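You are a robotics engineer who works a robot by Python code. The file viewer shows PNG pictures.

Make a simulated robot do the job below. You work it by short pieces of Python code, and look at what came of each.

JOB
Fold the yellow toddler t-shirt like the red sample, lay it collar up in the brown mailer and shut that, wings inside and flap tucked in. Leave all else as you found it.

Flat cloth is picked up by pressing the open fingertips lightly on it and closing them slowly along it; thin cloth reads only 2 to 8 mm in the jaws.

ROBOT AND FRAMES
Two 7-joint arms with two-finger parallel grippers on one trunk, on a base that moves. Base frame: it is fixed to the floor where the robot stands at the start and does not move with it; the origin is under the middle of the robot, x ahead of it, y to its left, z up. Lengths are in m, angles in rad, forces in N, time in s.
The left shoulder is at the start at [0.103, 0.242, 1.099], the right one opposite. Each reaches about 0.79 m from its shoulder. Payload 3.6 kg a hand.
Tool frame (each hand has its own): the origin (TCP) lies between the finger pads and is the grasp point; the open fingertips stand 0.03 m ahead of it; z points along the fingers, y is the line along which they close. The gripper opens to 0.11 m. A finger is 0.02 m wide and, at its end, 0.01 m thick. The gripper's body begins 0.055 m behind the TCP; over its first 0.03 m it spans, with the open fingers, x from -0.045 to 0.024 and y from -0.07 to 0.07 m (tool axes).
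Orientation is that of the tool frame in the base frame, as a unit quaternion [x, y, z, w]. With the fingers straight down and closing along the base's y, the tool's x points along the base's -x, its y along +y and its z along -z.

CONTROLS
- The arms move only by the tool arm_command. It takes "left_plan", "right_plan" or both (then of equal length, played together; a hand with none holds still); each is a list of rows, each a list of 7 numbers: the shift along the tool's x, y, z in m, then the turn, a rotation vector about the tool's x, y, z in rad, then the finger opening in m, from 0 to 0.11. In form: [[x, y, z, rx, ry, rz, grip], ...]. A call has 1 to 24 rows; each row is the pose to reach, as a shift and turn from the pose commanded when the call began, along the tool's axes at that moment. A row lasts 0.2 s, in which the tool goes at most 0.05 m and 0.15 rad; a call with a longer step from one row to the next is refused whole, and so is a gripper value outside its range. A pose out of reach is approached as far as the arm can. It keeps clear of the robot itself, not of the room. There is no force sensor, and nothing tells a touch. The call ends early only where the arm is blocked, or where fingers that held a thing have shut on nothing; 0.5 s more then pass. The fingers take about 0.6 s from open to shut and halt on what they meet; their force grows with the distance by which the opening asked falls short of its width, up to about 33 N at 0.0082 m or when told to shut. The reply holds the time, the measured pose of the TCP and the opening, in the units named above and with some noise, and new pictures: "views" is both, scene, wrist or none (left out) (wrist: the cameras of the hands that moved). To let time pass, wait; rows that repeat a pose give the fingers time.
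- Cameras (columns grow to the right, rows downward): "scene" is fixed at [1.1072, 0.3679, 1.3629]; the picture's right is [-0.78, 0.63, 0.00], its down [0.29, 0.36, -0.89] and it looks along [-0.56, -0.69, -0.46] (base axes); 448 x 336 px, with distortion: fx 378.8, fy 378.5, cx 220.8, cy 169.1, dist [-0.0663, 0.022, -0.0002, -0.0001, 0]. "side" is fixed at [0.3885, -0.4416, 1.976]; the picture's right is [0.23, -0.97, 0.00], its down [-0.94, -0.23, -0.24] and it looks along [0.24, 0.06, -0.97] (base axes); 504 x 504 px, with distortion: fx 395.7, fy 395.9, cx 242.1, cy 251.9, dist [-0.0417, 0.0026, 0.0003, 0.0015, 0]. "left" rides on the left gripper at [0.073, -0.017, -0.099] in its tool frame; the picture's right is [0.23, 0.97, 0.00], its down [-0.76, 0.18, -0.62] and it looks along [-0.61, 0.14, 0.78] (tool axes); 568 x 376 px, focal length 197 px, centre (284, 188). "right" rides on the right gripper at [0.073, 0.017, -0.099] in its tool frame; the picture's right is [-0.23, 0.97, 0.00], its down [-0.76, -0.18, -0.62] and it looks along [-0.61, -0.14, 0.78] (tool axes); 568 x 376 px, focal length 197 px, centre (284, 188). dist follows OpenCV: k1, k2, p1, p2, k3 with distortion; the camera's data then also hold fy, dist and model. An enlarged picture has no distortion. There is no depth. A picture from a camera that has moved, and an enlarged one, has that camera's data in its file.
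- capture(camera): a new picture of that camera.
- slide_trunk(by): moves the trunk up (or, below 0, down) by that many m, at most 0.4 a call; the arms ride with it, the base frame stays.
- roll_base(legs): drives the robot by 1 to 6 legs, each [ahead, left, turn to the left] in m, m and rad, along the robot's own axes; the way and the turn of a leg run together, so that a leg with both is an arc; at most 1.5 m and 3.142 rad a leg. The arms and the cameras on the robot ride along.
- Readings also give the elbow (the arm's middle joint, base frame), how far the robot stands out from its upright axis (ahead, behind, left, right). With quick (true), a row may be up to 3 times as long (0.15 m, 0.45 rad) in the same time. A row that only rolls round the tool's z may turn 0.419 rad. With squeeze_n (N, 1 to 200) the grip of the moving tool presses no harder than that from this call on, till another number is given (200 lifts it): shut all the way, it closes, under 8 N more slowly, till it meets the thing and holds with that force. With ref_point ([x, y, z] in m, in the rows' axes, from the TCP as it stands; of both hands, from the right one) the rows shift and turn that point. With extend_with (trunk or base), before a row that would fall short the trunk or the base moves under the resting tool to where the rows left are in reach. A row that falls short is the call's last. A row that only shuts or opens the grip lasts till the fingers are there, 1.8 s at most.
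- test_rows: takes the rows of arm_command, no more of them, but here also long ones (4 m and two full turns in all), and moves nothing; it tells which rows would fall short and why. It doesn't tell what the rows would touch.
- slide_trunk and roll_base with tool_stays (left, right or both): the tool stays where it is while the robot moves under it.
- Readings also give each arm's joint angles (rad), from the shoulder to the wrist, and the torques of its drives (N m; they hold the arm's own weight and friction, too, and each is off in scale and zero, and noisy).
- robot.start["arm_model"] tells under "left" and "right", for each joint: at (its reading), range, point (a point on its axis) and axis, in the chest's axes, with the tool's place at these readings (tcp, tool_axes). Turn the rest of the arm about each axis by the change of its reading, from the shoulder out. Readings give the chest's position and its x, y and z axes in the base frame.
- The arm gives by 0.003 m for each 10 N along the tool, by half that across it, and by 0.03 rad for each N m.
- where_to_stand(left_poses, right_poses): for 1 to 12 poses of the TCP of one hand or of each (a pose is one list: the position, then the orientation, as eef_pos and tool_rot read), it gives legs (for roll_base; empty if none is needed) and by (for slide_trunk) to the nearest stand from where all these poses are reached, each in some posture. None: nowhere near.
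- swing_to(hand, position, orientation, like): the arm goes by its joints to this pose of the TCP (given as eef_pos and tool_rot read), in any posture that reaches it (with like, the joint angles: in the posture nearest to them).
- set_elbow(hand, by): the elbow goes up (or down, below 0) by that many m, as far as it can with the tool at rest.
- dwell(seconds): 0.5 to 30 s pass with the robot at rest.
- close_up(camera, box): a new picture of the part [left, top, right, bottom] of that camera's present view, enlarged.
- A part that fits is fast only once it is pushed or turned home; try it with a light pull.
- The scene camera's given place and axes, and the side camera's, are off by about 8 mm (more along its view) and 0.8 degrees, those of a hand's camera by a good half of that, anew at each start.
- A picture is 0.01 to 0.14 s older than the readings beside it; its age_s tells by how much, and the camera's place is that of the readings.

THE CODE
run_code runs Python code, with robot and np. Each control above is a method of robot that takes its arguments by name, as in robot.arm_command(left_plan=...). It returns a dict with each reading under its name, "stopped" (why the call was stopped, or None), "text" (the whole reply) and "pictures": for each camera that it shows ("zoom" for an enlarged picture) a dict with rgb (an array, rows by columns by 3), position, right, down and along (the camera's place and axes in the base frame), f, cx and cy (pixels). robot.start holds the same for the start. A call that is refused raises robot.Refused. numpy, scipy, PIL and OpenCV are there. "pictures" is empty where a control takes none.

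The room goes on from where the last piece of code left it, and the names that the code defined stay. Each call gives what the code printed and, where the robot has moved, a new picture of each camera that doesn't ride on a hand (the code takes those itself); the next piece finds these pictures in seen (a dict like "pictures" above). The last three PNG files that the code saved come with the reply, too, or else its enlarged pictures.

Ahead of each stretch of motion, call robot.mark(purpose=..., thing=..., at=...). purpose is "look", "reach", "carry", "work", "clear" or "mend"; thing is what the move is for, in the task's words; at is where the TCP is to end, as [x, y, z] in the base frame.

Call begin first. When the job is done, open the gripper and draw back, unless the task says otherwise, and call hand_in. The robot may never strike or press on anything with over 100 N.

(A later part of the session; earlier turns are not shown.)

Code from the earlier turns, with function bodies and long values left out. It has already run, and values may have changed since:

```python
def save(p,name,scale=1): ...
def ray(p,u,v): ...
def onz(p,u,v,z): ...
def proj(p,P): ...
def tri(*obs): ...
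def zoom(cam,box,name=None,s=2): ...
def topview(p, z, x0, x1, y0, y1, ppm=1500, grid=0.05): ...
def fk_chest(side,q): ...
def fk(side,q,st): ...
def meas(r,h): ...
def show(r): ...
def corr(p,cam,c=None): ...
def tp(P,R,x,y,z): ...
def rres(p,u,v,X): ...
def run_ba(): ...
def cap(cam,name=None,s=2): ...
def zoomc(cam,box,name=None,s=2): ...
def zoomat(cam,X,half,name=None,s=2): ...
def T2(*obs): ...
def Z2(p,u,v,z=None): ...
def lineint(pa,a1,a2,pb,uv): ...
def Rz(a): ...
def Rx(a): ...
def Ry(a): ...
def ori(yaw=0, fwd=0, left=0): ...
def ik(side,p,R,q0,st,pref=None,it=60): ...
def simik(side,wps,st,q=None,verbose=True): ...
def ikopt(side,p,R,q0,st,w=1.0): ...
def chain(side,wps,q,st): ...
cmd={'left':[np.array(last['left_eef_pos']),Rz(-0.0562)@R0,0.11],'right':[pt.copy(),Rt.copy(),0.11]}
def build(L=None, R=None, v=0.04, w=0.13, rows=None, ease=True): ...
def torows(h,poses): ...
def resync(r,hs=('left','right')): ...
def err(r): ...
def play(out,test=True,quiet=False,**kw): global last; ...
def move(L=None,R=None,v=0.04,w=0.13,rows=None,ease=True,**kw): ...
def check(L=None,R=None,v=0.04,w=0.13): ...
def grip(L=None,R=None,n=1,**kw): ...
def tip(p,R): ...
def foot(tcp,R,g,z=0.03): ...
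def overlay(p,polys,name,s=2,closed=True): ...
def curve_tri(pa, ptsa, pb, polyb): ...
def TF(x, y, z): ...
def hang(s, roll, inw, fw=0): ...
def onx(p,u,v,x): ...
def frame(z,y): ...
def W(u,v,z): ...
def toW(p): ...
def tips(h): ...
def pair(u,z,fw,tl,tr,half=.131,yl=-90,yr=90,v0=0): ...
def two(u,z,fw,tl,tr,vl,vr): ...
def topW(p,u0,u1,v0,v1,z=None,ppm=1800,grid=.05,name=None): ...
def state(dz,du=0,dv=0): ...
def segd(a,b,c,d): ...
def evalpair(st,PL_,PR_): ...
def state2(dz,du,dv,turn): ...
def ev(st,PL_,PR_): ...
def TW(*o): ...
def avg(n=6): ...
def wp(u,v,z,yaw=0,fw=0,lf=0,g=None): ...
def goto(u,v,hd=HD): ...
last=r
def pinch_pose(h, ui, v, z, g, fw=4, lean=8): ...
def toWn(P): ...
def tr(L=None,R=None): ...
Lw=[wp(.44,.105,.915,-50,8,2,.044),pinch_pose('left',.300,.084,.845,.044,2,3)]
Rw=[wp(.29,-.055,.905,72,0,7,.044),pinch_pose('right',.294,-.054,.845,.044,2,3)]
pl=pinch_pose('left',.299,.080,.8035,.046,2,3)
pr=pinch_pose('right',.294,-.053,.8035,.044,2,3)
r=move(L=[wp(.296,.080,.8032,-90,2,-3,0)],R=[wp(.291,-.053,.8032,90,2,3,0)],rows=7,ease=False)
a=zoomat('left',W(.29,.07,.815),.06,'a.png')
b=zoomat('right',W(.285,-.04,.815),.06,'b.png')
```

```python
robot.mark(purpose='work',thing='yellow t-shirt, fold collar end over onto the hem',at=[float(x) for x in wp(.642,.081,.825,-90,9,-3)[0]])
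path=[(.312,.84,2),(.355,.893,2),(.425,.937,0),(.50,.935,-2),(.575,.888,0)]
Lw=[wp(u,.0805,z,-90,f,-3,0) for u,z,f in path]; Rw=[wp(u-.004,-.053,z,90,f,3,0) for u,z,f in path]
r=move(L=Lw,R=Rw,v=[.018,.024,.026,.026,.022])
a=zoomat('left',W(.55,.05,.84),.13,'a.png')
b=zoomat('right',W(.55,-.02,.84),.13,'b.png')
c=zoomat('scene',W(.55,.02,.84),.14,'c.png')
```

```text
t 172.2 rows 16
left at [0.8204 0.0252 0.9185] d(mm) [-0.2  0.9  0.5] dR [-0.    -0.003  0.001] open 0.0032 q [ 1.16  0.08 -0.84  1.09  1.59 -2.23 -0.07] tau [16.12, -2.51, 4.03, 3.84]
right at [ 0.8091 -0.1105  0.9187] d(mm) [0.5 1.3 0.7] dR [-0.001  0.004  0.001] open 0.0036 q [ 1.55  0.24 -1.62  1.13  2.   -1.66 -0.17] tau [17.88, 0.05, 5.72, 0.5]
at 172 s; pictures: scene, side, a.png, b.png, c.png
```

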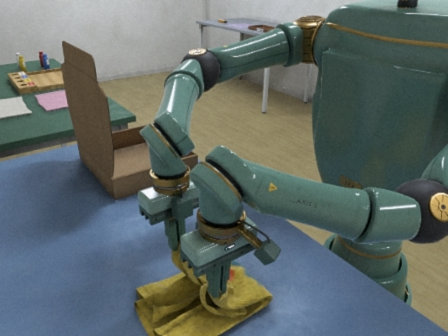

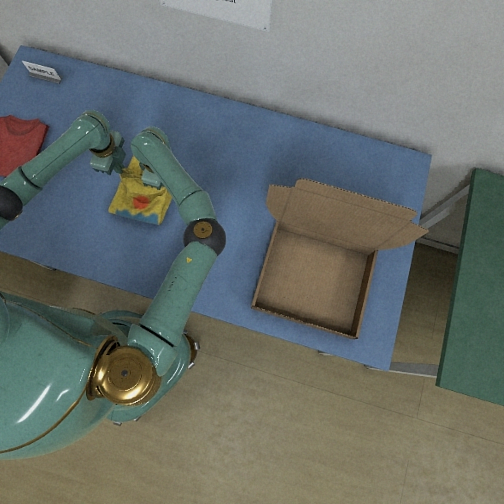

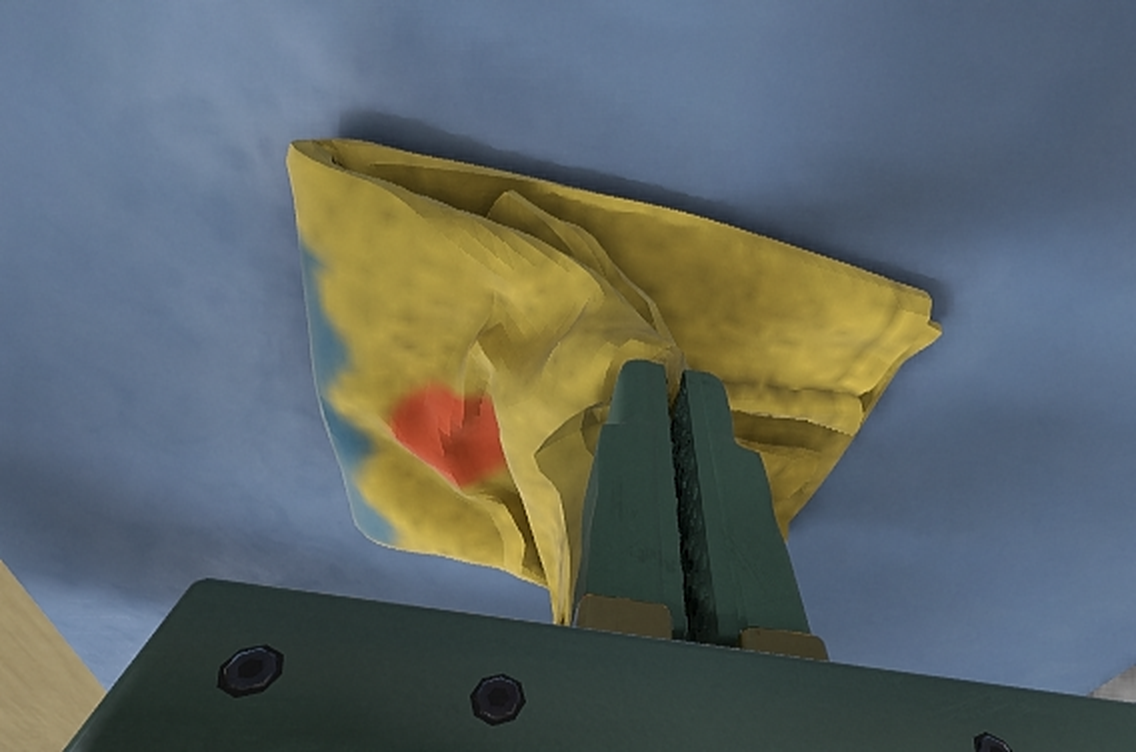

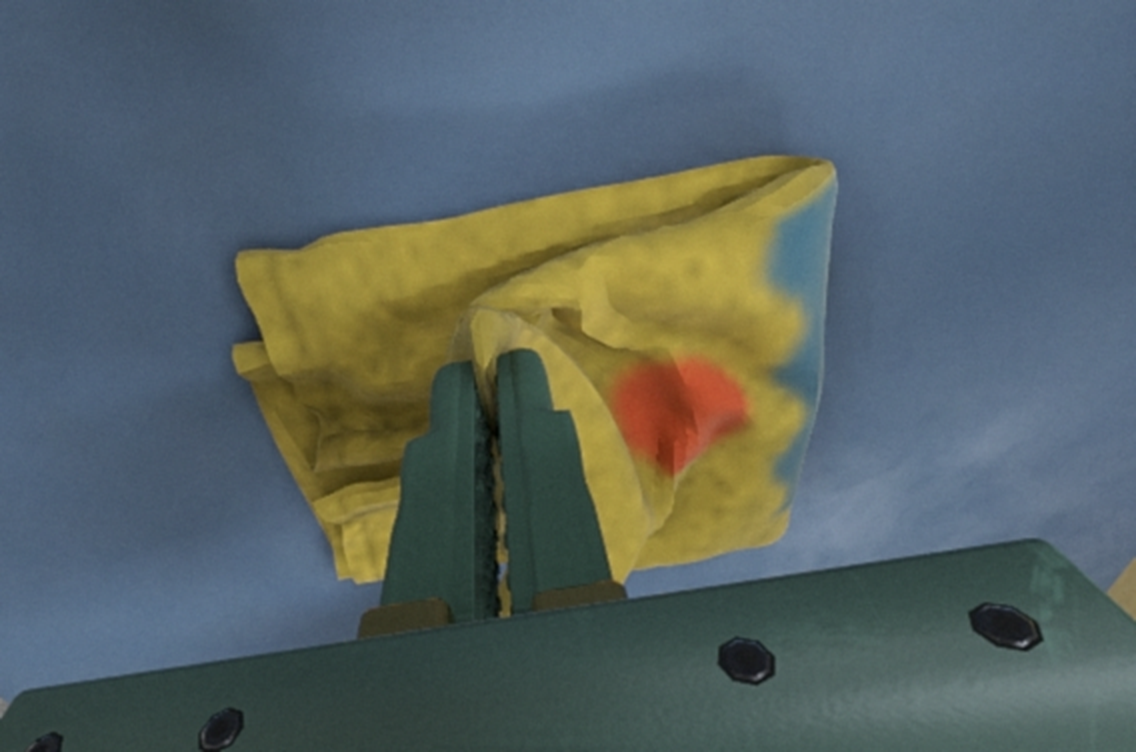

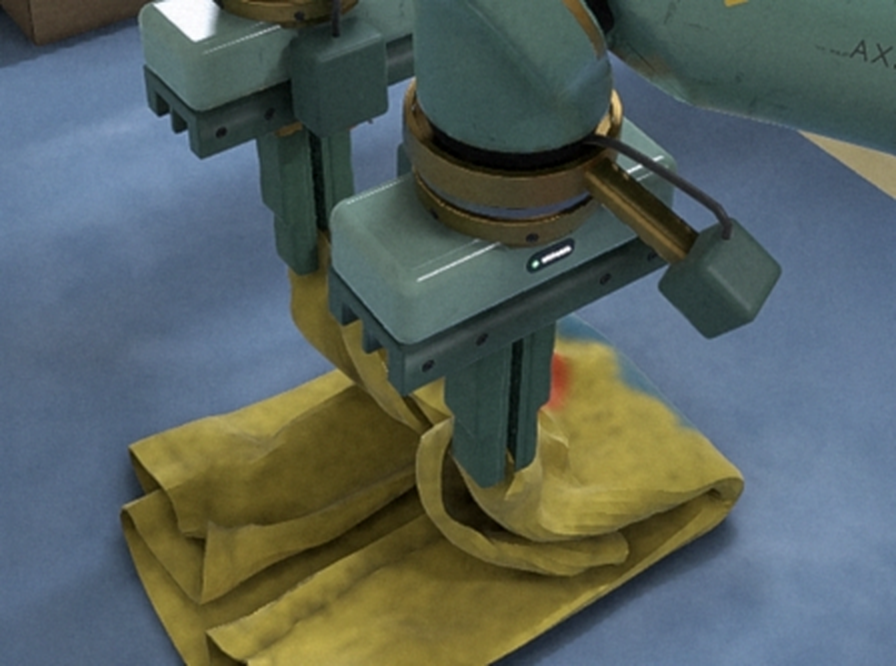

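```python
print('cuff',TW((a,505,193),(c,627,548)))
print('crease L',TW((a,290,150),(c,742,485)))
print('crease R',toW(Z2(b,835,168,.815)))
print('hem L',toW(Z2(a,930,295,.806)),toW(Z2(a,940,332,.812)),'hem R',TW((b,238,258),(c,130,445)),TW((b,234,350),(c,122,510)))
s=zoomc('side',[70,120,200,250]);topW(s,.40,.74,-.14,.20,ppm=2600,name='a.png')
b2=zoomat('left',W(.55,.09,.83),.07,'b.png')
c2=zoomat('scene',W(.56,.08,.84),.07,'c.png')
```

```text
cuff (array([0.5204, 0.0984, 0.8194]), [0.0005, 0.0005])
crease L (array([0.4491, 0.0896, 0.8021]), [0.0005, 0.0005])
crease R [ 0.4606 -0.0591  0.815 ]
hem L [0.6731 0.0935 0.806 ] [0.681  0.0833 0.812 ] hem R (array([ 0.6536, -0.0738,  0.8082]), [0.0, 0.0]) (array([ 0.6718, -0.0422,  0.8092]), [0.0002, 0.0002])
at 172 s; pictures: a.png, b.png, c.png
```

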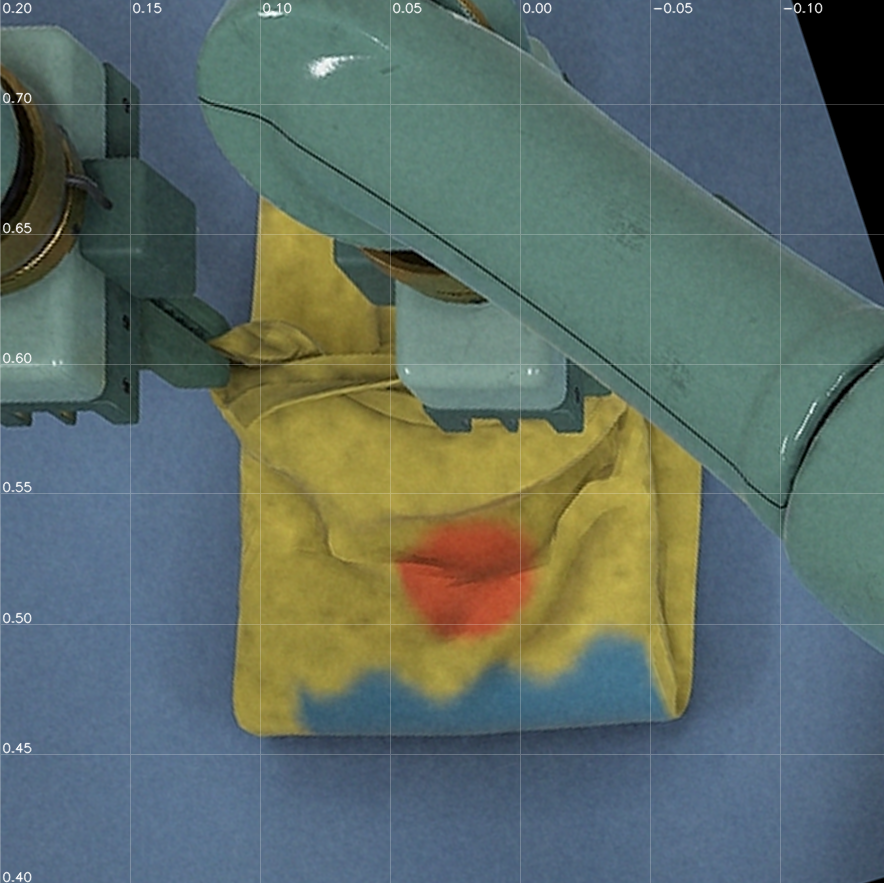

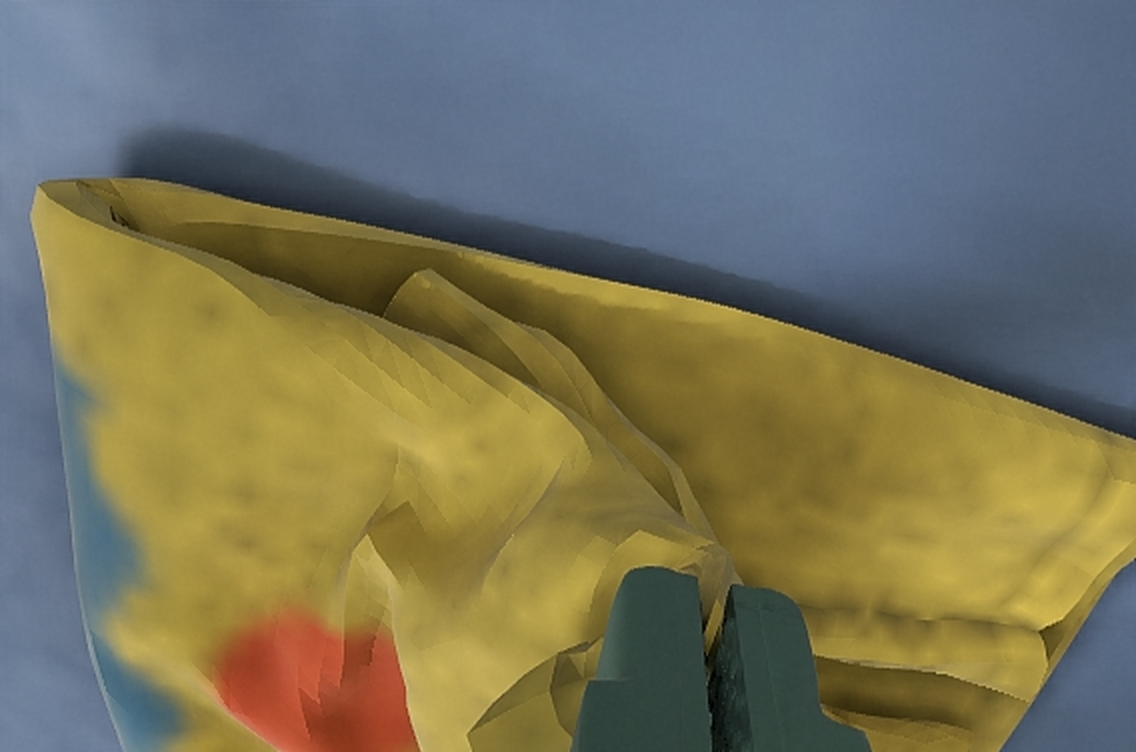

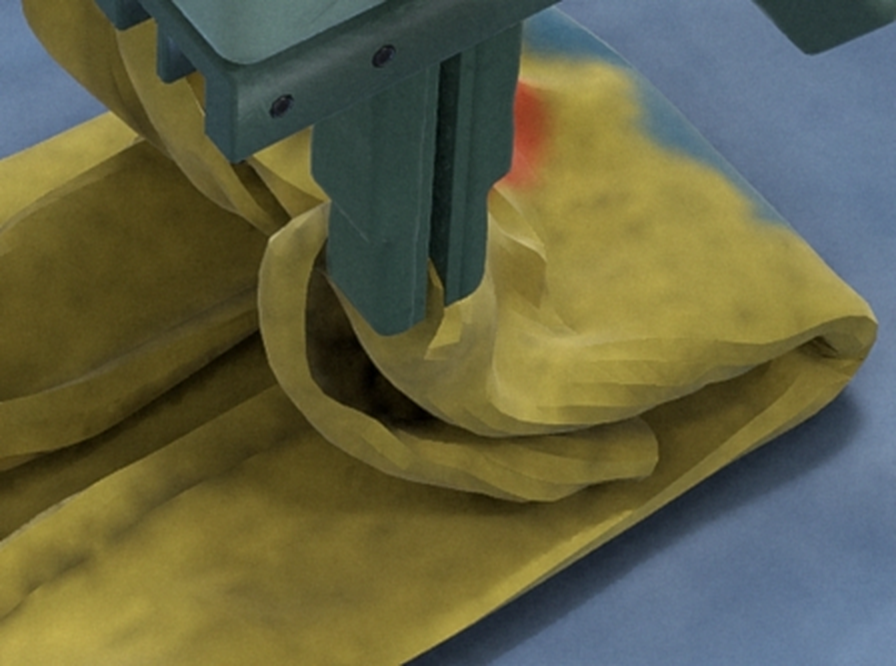

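```python
path=[(.615,.868,4),(.636,.846,8),(.641,.829,9)]
Lw=[wp(u,.081,z,-90,f,-3,0) for u,z,f in path]; Rw=[wp(u-.004,-.055,z,90,f,3,0) for u,z,f in path]
r=move(L=Lw,R=Rw,v=[.016,.013,.01])
a=zoomat('left',W(.58,.05,.82),.11,'a.png')
b=zoomat('right',W(.58,-.02,.82),.11,'b.png')
c=zoomat('scene',W(.58,.02,.83),.13,'c.png')
```

```text
t 174.2 rows 7
left at [0.8822 0.0216 0.8585] d(mm) [ 0.3  0.4 -0.1] dR [0.002 0.001 0.001] open 0.0032 q [ 1.22 -0.05 -0.89  0.65  1.21 -1.66 -0.54] tau [16.95, -1.48, 3.09, 4.57]
right at [ 0.87   -0.1167  0.8589] d(mm) [0.3 0.7 0.3] dR [ 0.001  0.006 -0.002] open 0.0036 q [ 1.43  0.08 -1.59  0.74  1.75 -1.41 -0.46] tau [17.67, -0.34, 3.98, 0.3]
at 174 s; pictures: scene, side, a.png, b.png, c.png
```

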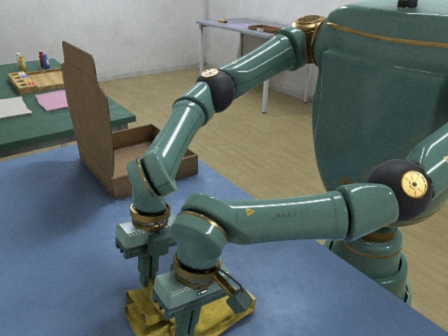

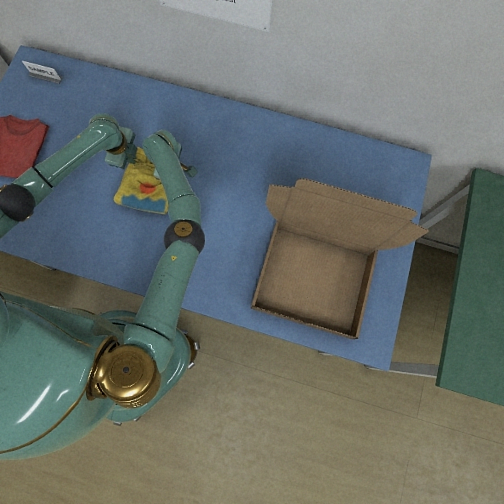

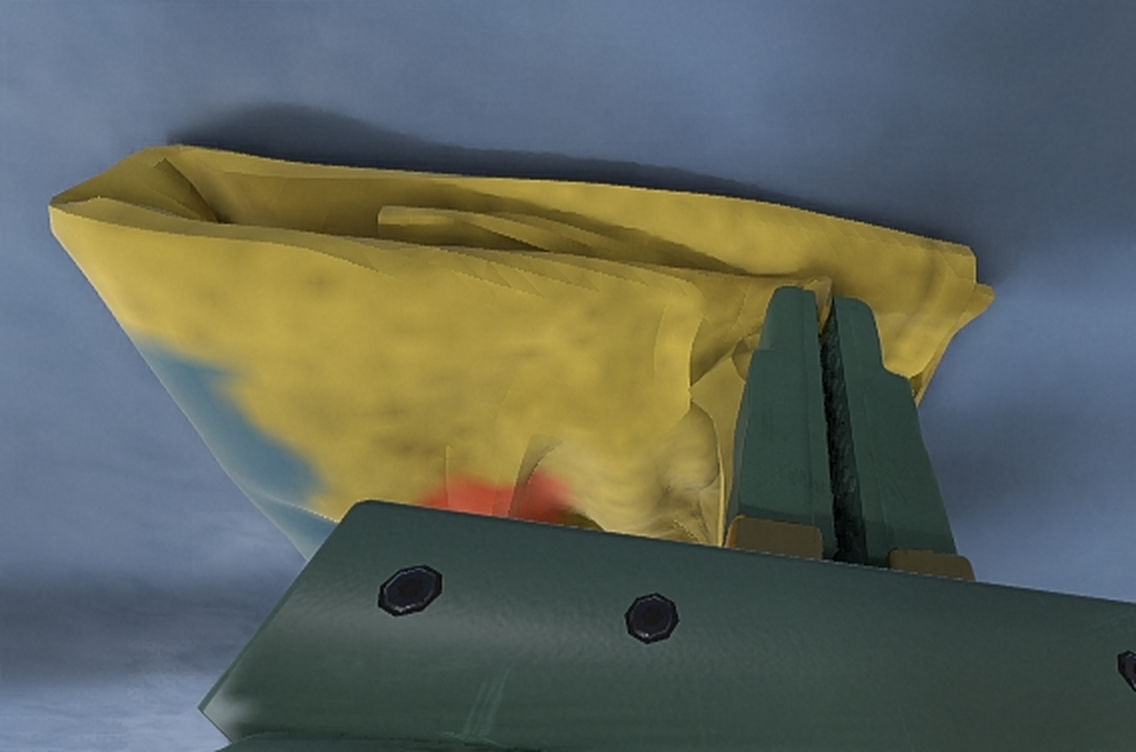

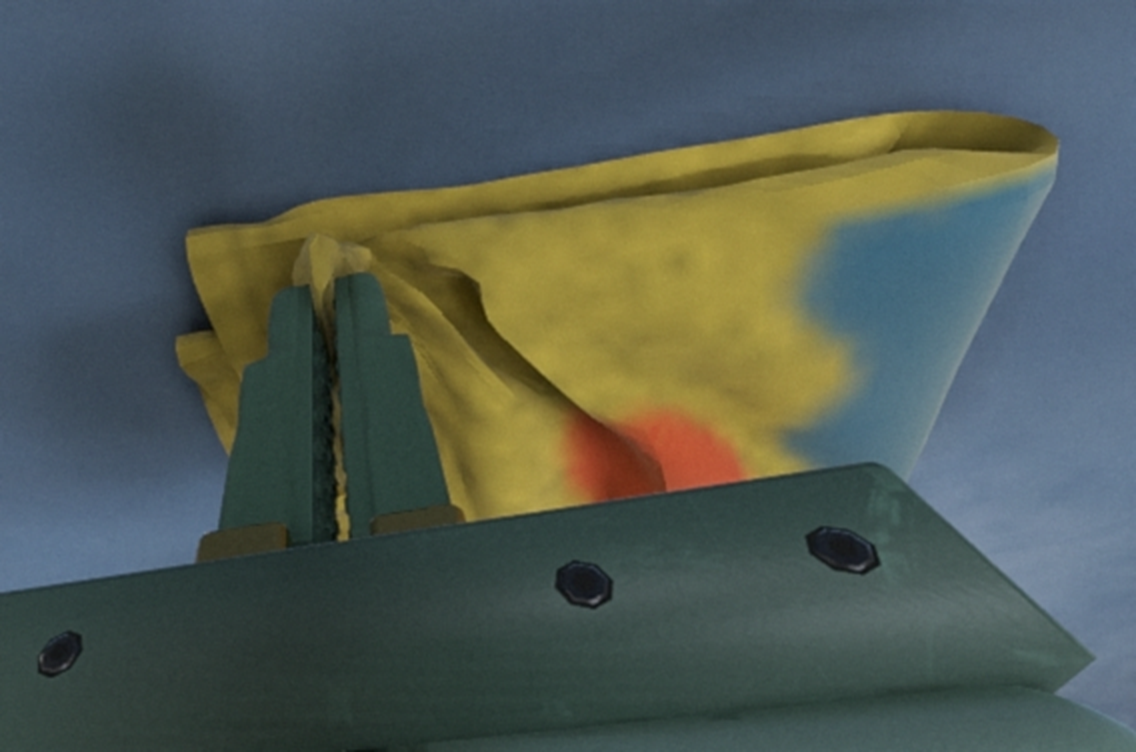

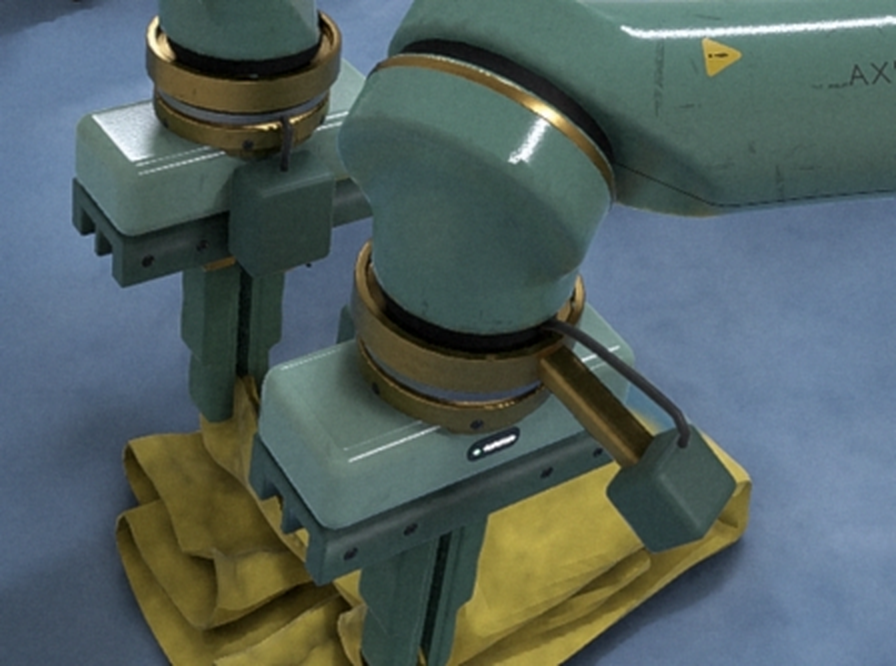

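```python
print('crease L',toW(Z2(a,50,205,.822)),toW(Z2(a,50,205,.83)),'bottom',toW(Z2(a,175,146,.803)))
print('crease R',toW(Z2(b,1058,150,.82)),toW(Z2(b,1058,150,.828)))
print('hem L',toW(Z2(a,972,250,.806)),toW(Z2(a,993,292,.812)),'hem R',TW((b,188,234),(c,125,445)),TW((b,177,342),(c,118,518)))
s=zoomc('side',[70,120,200,250]);topW(s,.42,.76,-.14,.20,z=.82,ppm=2600,name='a.png')
b2=zoomat('right',W(.64,-.02,.83),.05,'b.png')
c2=zoomat('left',W(.64,.05,.83),.05,'c.png')
```

```text
crease L [0.4895 0.0857 0.822 ] [0.4969 0.0909 0.83  ] bottom [0.5007 0.0918 0.803 ]
crease R [ 0.4998 -0.0659  0.82  ] [ 0.5065 -0.0703  0.828 ]
hem L [0.6869 0.098  0.806 ] [0.6958 0.0891 0.812 ] hem R (array([ 0.6737, -0.0738,  0.8112]), [0.0001, 0.0001]) (array([ 0.6908, -0.0408,  0.8119]), [0.0, 0.0])
at 174 s; pictures: a.png, b.png, c.png
```

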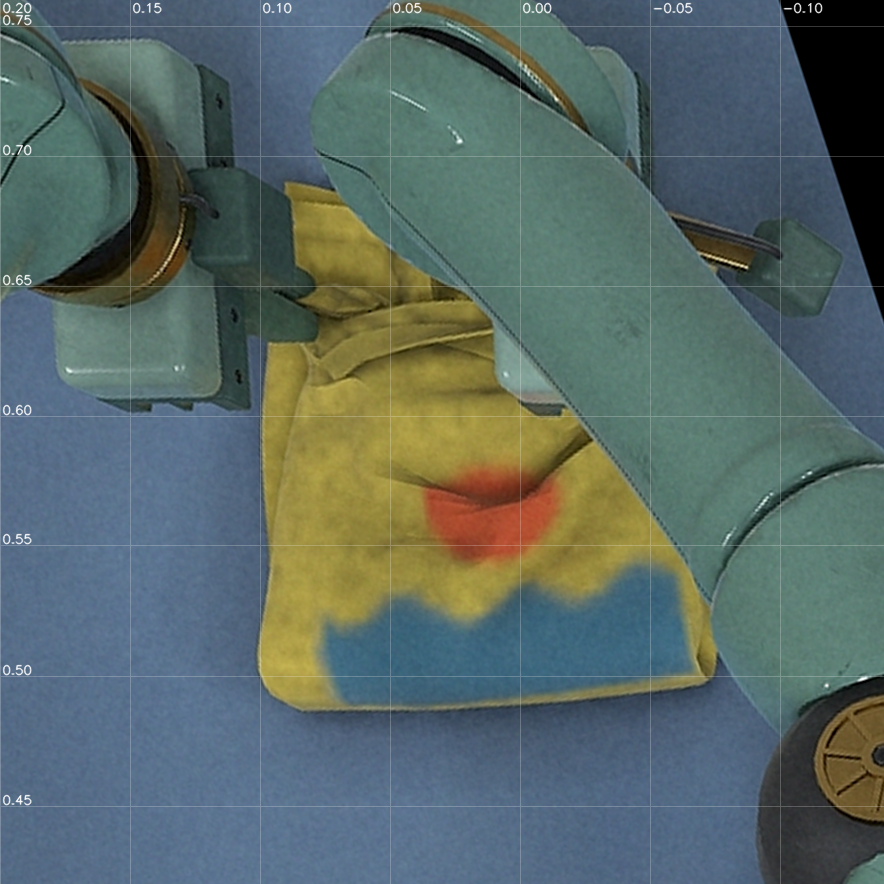

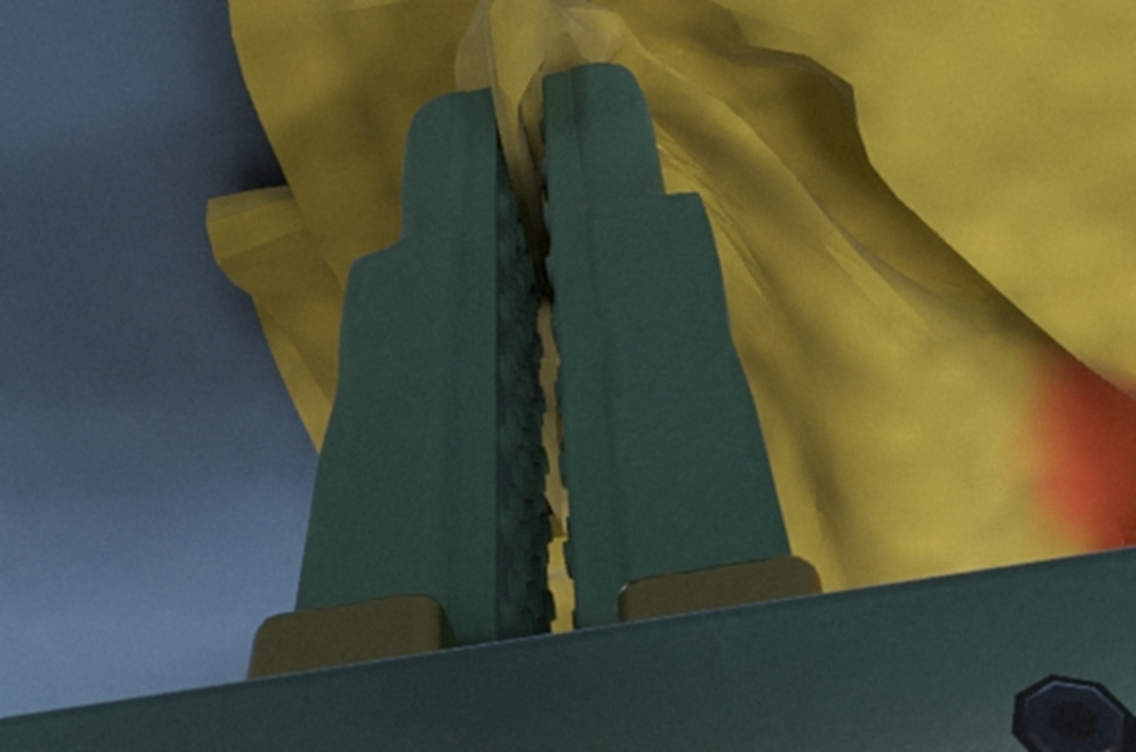

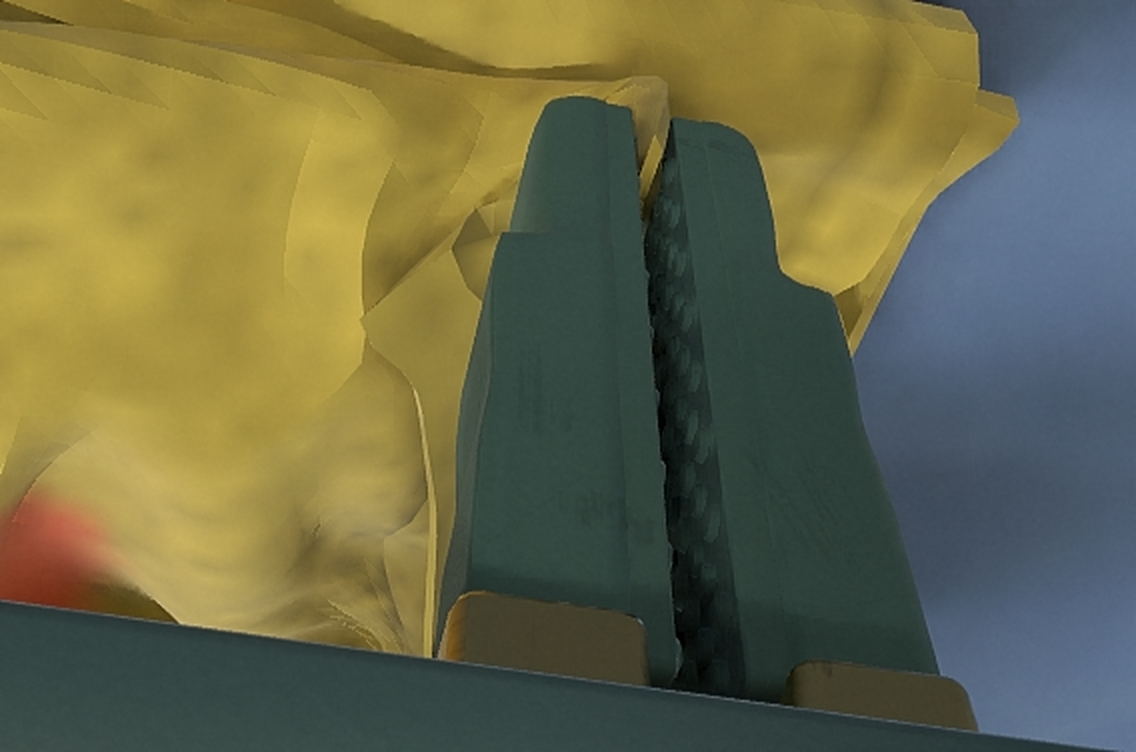

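```python
Lw=[wp(.660,.083,.829,-90,14,-3,.032)]; Rw=[wp(.656,-.056,.829,90,14,3,.032)]
r=move(L=Lw,R=Rw,rows=4,ease=False)
s=zoomc('side',[70,120,200,250]);topW(s,.42,.76,-.14,.20,z=.82,ppm=2600,name='a.png')
b2=zoomat('right',W(.64,-.02,.83),.07,'b.png')
c2=zoomat('left',W(.64,.05,.83),.07,'c.png')
```

```text
t 176.2 rows 4
left at [0.8985 0.0227 0.8582] d(mm) [0.1 0.5 0.1] dR [-0.004  0.    -0.003] open 0.0321 q [ 1.22 -0.04 -0.91  0.65  1.14 -1.54 -0.58] tau [17.62, -2.2, 3.17, 4.26]
right at [ 0.8851 -0.1189  0.858 ] d(mm) [-0.9  0.5 -0.1] dR [ 0.002  0.003 -0.002] open 0.0315 q [ 1.42  0.08 -1.6   0.74  1.66 -1.31 -0.47] tau [17.78, -0.77, 4.46, 1.0]
at 176 s; pictures: scene, side, a.png, b.png, c.png
```

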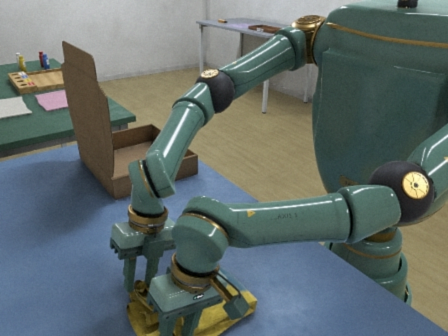

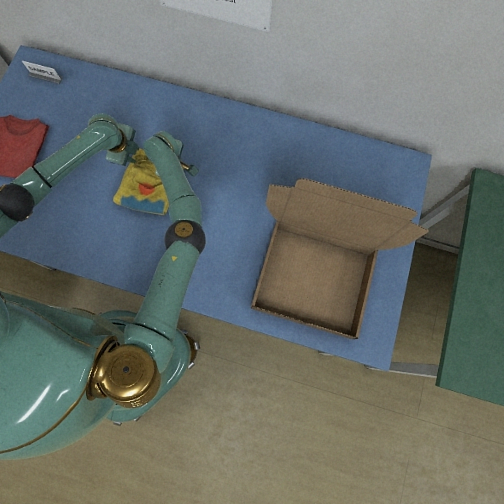

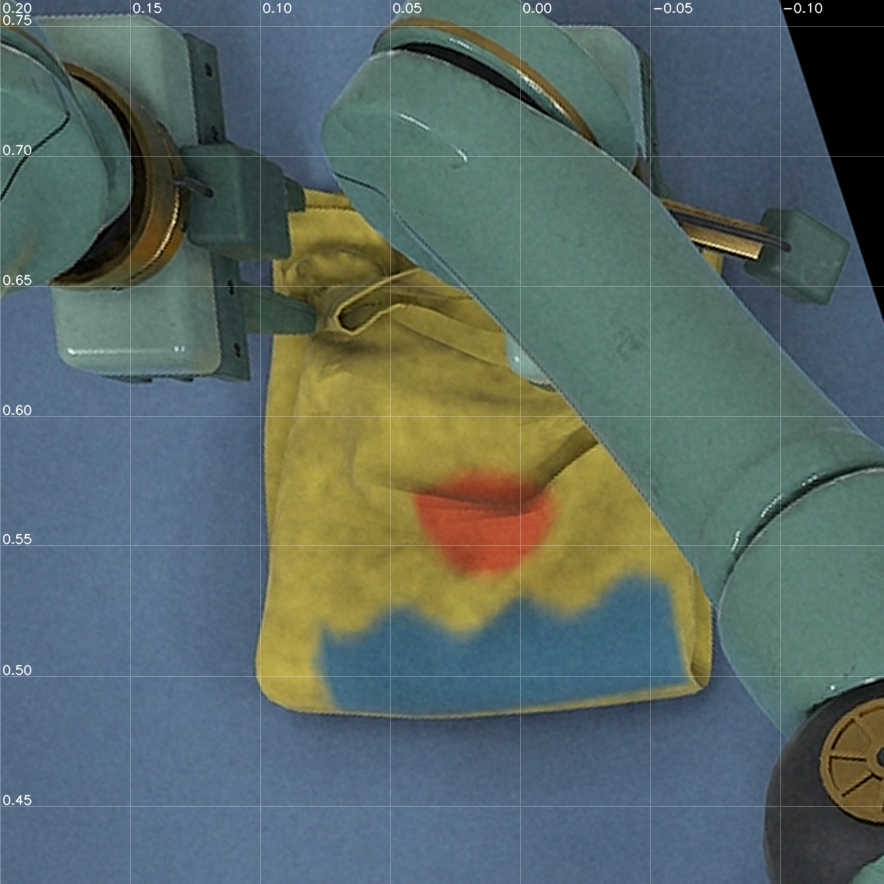

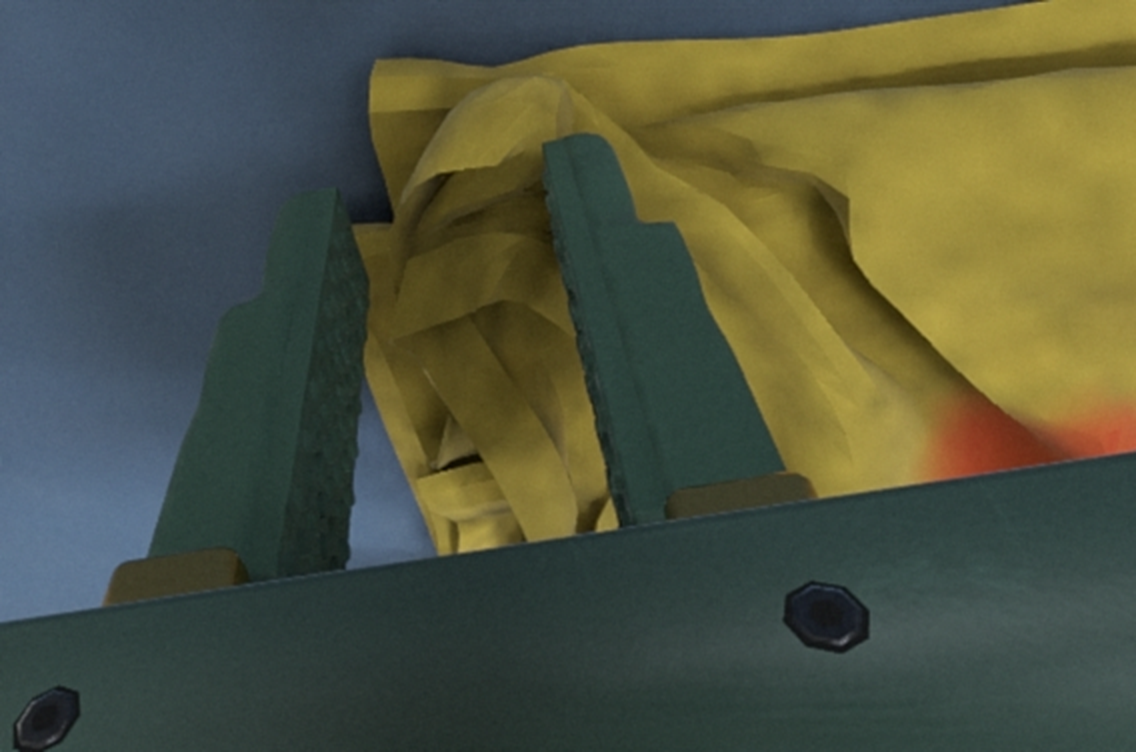

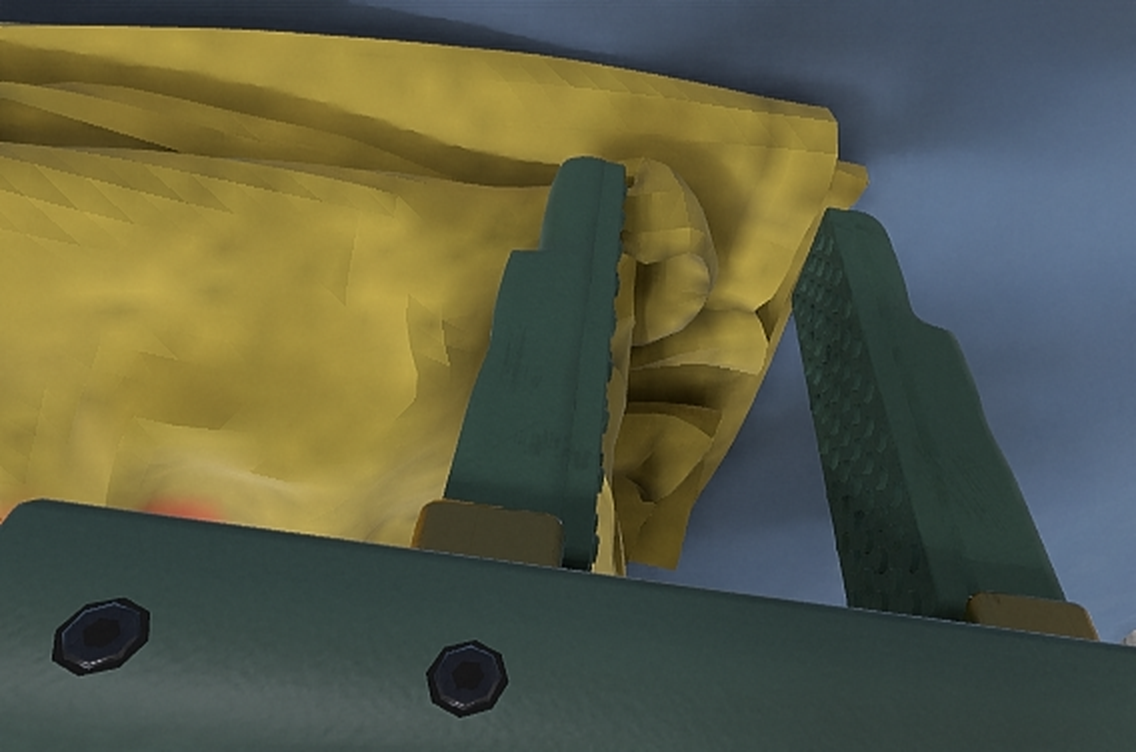

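```python
robot.mark(purpose='work',thing='yellow t-shirt, stroke the collar flat',at=[float(x) for x in wp(.70,.083,.84,-90,26,-3)[0]])
Lw=[wp(.688,.083,.830,-90,23,-3,.032),wp(.703,.088,.853,-88,27,-4,.034)]
Rw=[wp(.684,-.056,.830,90,23,3,.032),wp(.699,-.061,.853,88,27,4,.034)]
L2=[wp(.675,.112,.895,-55,20,-10,.04),wp(.625,.115,.885,0,8,-16,.046)]
R2=[wp(.672,-.085,.895,55,20,10,.04),wp(.625,-.090,.885,0,8,16,.046)]
print(tr(Lw+L2,Rw+R2))
r=move(L=Lw,R=Rw,v=.012,w=.06,quiet=True)
s=zoomc('side',[70,120,200,250]);topW(s,.42,.76,-.14,.20,z=.82,ppm=2600,name='a.png')
b2=zoomat('right',W(.64,-.02,.83),.08,'b.png')
c2=zoomat('left',W(.64,.05,.83),.08,'c.png')
```

```text
every row is in reach
at 178 s; pictures: scene, side, a.png, b.png, c.png
```

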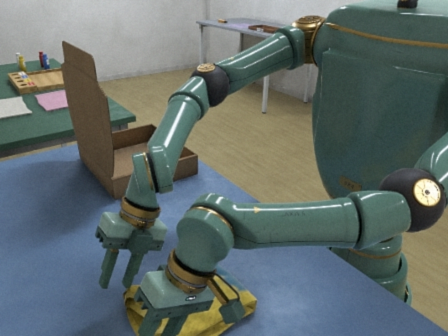

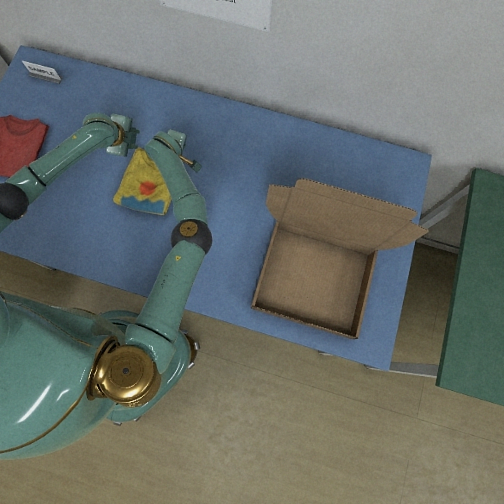

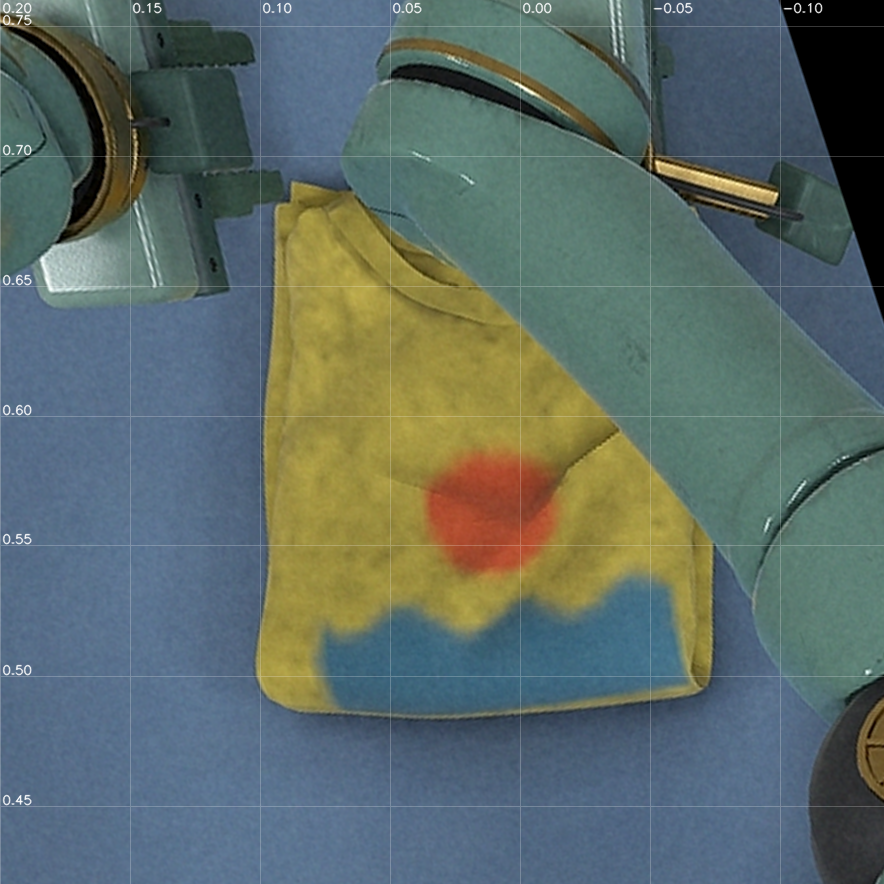

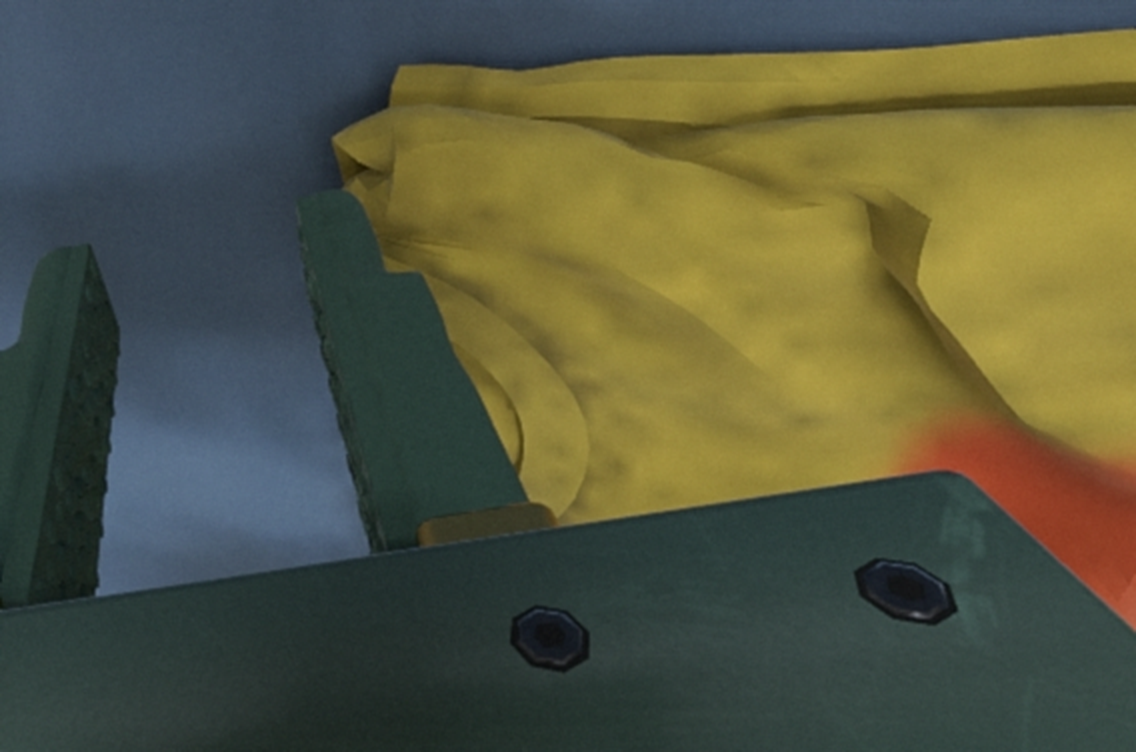

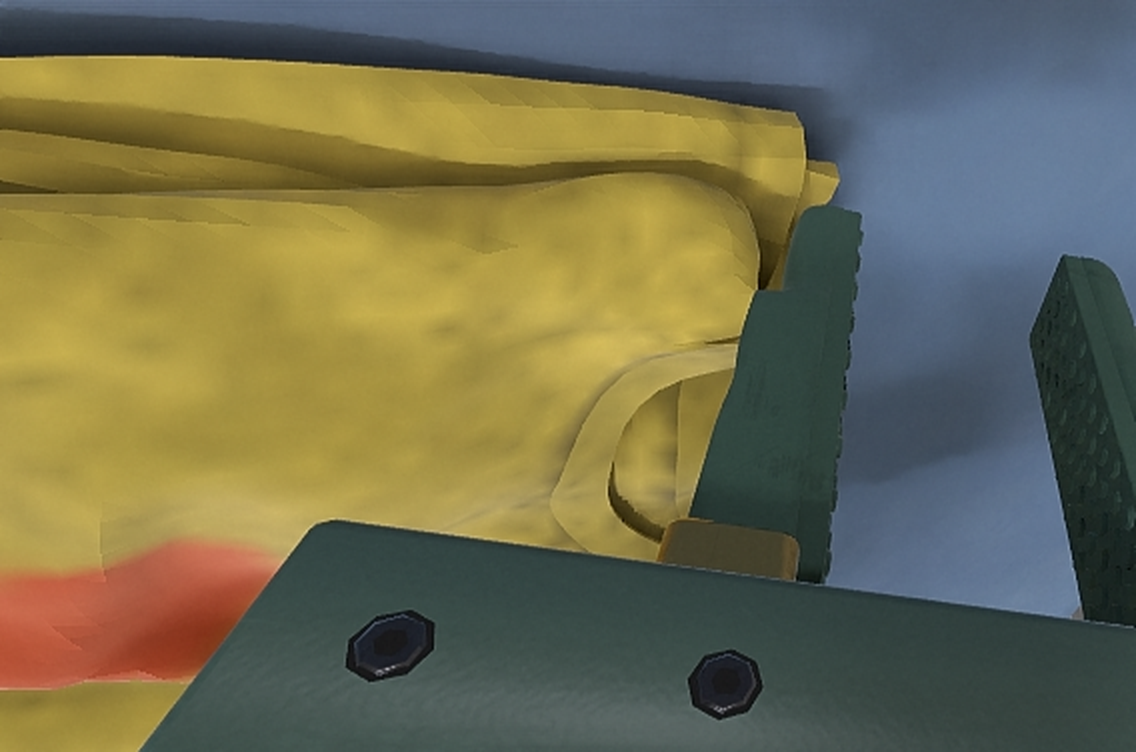

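```python
for half,lean in ((.073,4),(.056,15),(.056,20),(.056,10),(.04,4)):
    print(half,lean,tr(L2+[wp(.642,.013+half,.804,0,11,-lean,.04)],R2+[wp(.642,.013-half,.804,0,11,lean,.04)])[:400])
print(tr(L2+[wp(.642,.013+.056,.804,0,11,-25,.04)],R2+[wp(.642,.013-.056,.804,0,11,8,.04)])[:400])
c=zoomat('scene',W(.6,.02,.9),.16,'c.png')
```

```text
0.073 4 every row is in reach
0.056 15 every row is in reach
0.056 20 every row is in reach
0.056 10 every row is in reach
0.04 4 every row is in reach
every row is in reach
at 178 s; pictures: scene, side, c.png
```

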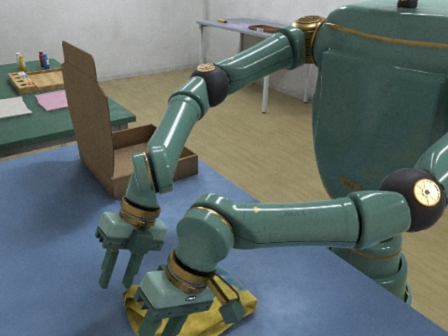

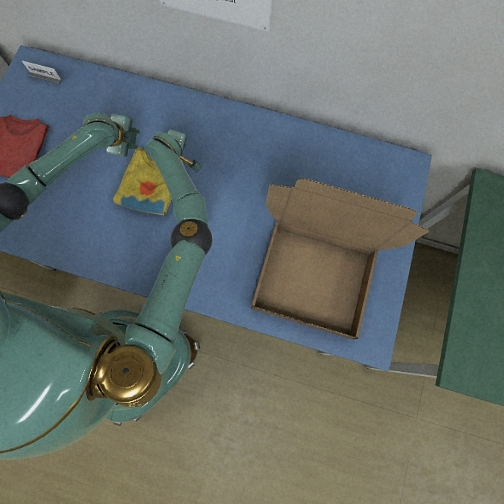

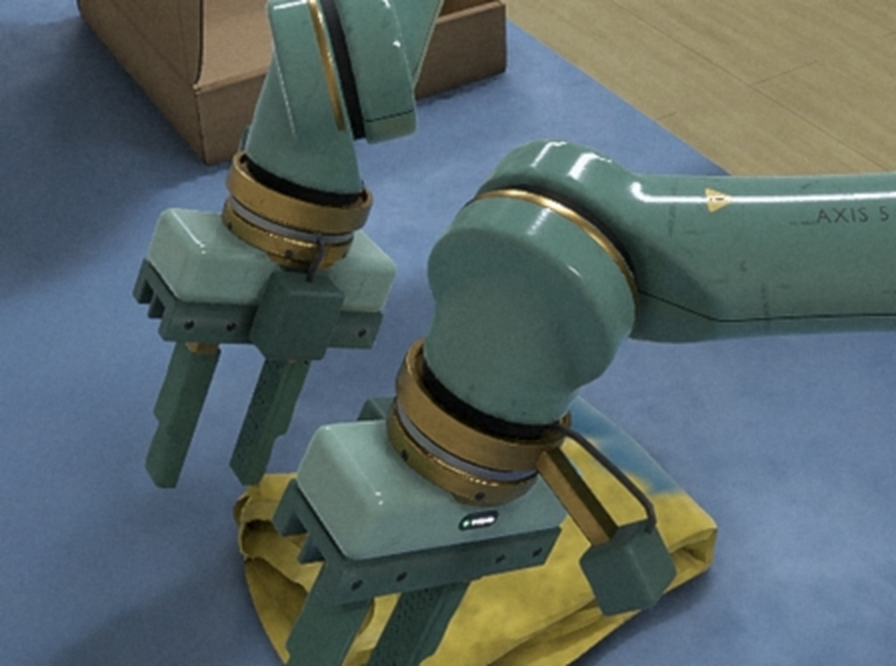

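```python
from scipy.spatial import cKDTree
def boxpts(lo,hi,d=.005):
    ax=[np.linspace(l,h,max(2,int(np.ceil((h-l)/d))+1)) for l,h in zip(lo,hi)]
    G=np.stack(np.meshgrid(*ax,indexing='ij'),-1).reshape(-1,3)
    m=np.zeros(len(G),bool)
    for i in range(3): m|=np.isclose(G[:,i],lo[i])|np.isclose(G[:,i],hi[i])
    return G[m]
def handpts(h,g,parts=False):
    cy=-.017 if h=='left' else .017
    P={'rail':boxpts((-.024,-.07,-.085),(.024,.07,-.055)),'house':boxpts((-.027,-.062,-.112),(.027,.062,-.085)),
       'block':boxpts((-.045,-.022,-.105),(-.024,.022,-.055)),'cam':boxpts((.058,cy-.02,-.128),(.1,cy+.02,-.088))}
    for s in(1,-1):
        ys=sorted((s*g/2,s*(g/2+.01)));P['tip%+d'%s]=boxpts((-.01,ys[0],.008),(.01,ys[1],.03),.003)
        ys=sorted((s*g/2,s*(g/2+.015)));P['fin%+d'%s]=boxpts((-.01,ys[0],-.055),(.01,ys[1],.008),.004)
    th=np.linspace(0,2*np.pi,40,endpoint=False)
    P['wrist']=np.array([(r_*np.cos(t),r_*np.sin(t),z) for z,r_ in[(z,.042) for z in np.arange(-.112,-.16,-.008)]+[(z,.055) for z in np.arange(-.16,-.245,-.008)] for t in th])
    return P if parts else np.vstack(list(P.values()))
def hgap(A,B):
    PA=A[0]+handpts('left',A[2])@A[1].T;PB=B[0]+handpts('right',B[2])@B[1].T
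    return cKDTree(PA).query(PB)[0].min()
def gaps(L=None,R=None,**kw):
    o=build(L,R,**kw);n=len(next(iter(o.values())))
    return np.round([hgap(o['left'][i] if 'left' in o else cmd['left'],o['right'][i] if 'right' in o else cmd['right']) for i in range(n)],3)
L2=[wp(.682,.102,.885,-52,21,-10,.04),wp(.642,.088,.862,0,12,-10,.044)]
R2=[wp(.68,-.078,.885,52,21,10,.04),wp(.642,-.064,.862,0,12,18,.046)]
g_=gaps(L2,R2);print(g_,tr(L2,R2))
if g_.min()>.025:
    robot.mark(purpose='reach',thing='folded yellow t-shirt, both sides',at=[float(x) for x in wp(.642,.085,.804,0,11,-4)[0]])
    r=move(L=L2,R=R2)
    a=zoomat('left',W(.62,.04,.815),.10,'a.png');b=zoomat('right',W(.62,-.02,.815),.10,'b.png')
    s=zoomc('side',[70,120,200,250]);topW(s,.42,.76,-.14,.20,z=.82,ppm=2600,name='c.png')
```

```text
[0.074 0.081 0.089 0.094 0.09  0.084 0.075 0.069 0.064 0.062 0.06  0.06
 0.059 0.056] every row is in reach
t 181.8 rows 14
left at [0.8819 0.0315 0.8913] d(mm) [-0.1 -0.3  0.4] dR [-0.    -0.     0.002] open 0.0441 q [ 1.09  0.01 -0.61  0.94  1.13 -1.82  1.05] tau [17.36, -2.37, 2.9, 4.91]
right at [ 0.8719 -0.1335  0.8898] d(mm) [-0.3  0.8 -0.1] dR [-0.     0.001  0.002] open 0.0466 q [ 1.44  0.31 -1.56  1.01  1.84 -1.2   1.  ] tau [18.12, -0.57, 5.84, 0.89]
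at 182 s; pictures: scene, side, a.png, b.png, c.png
```

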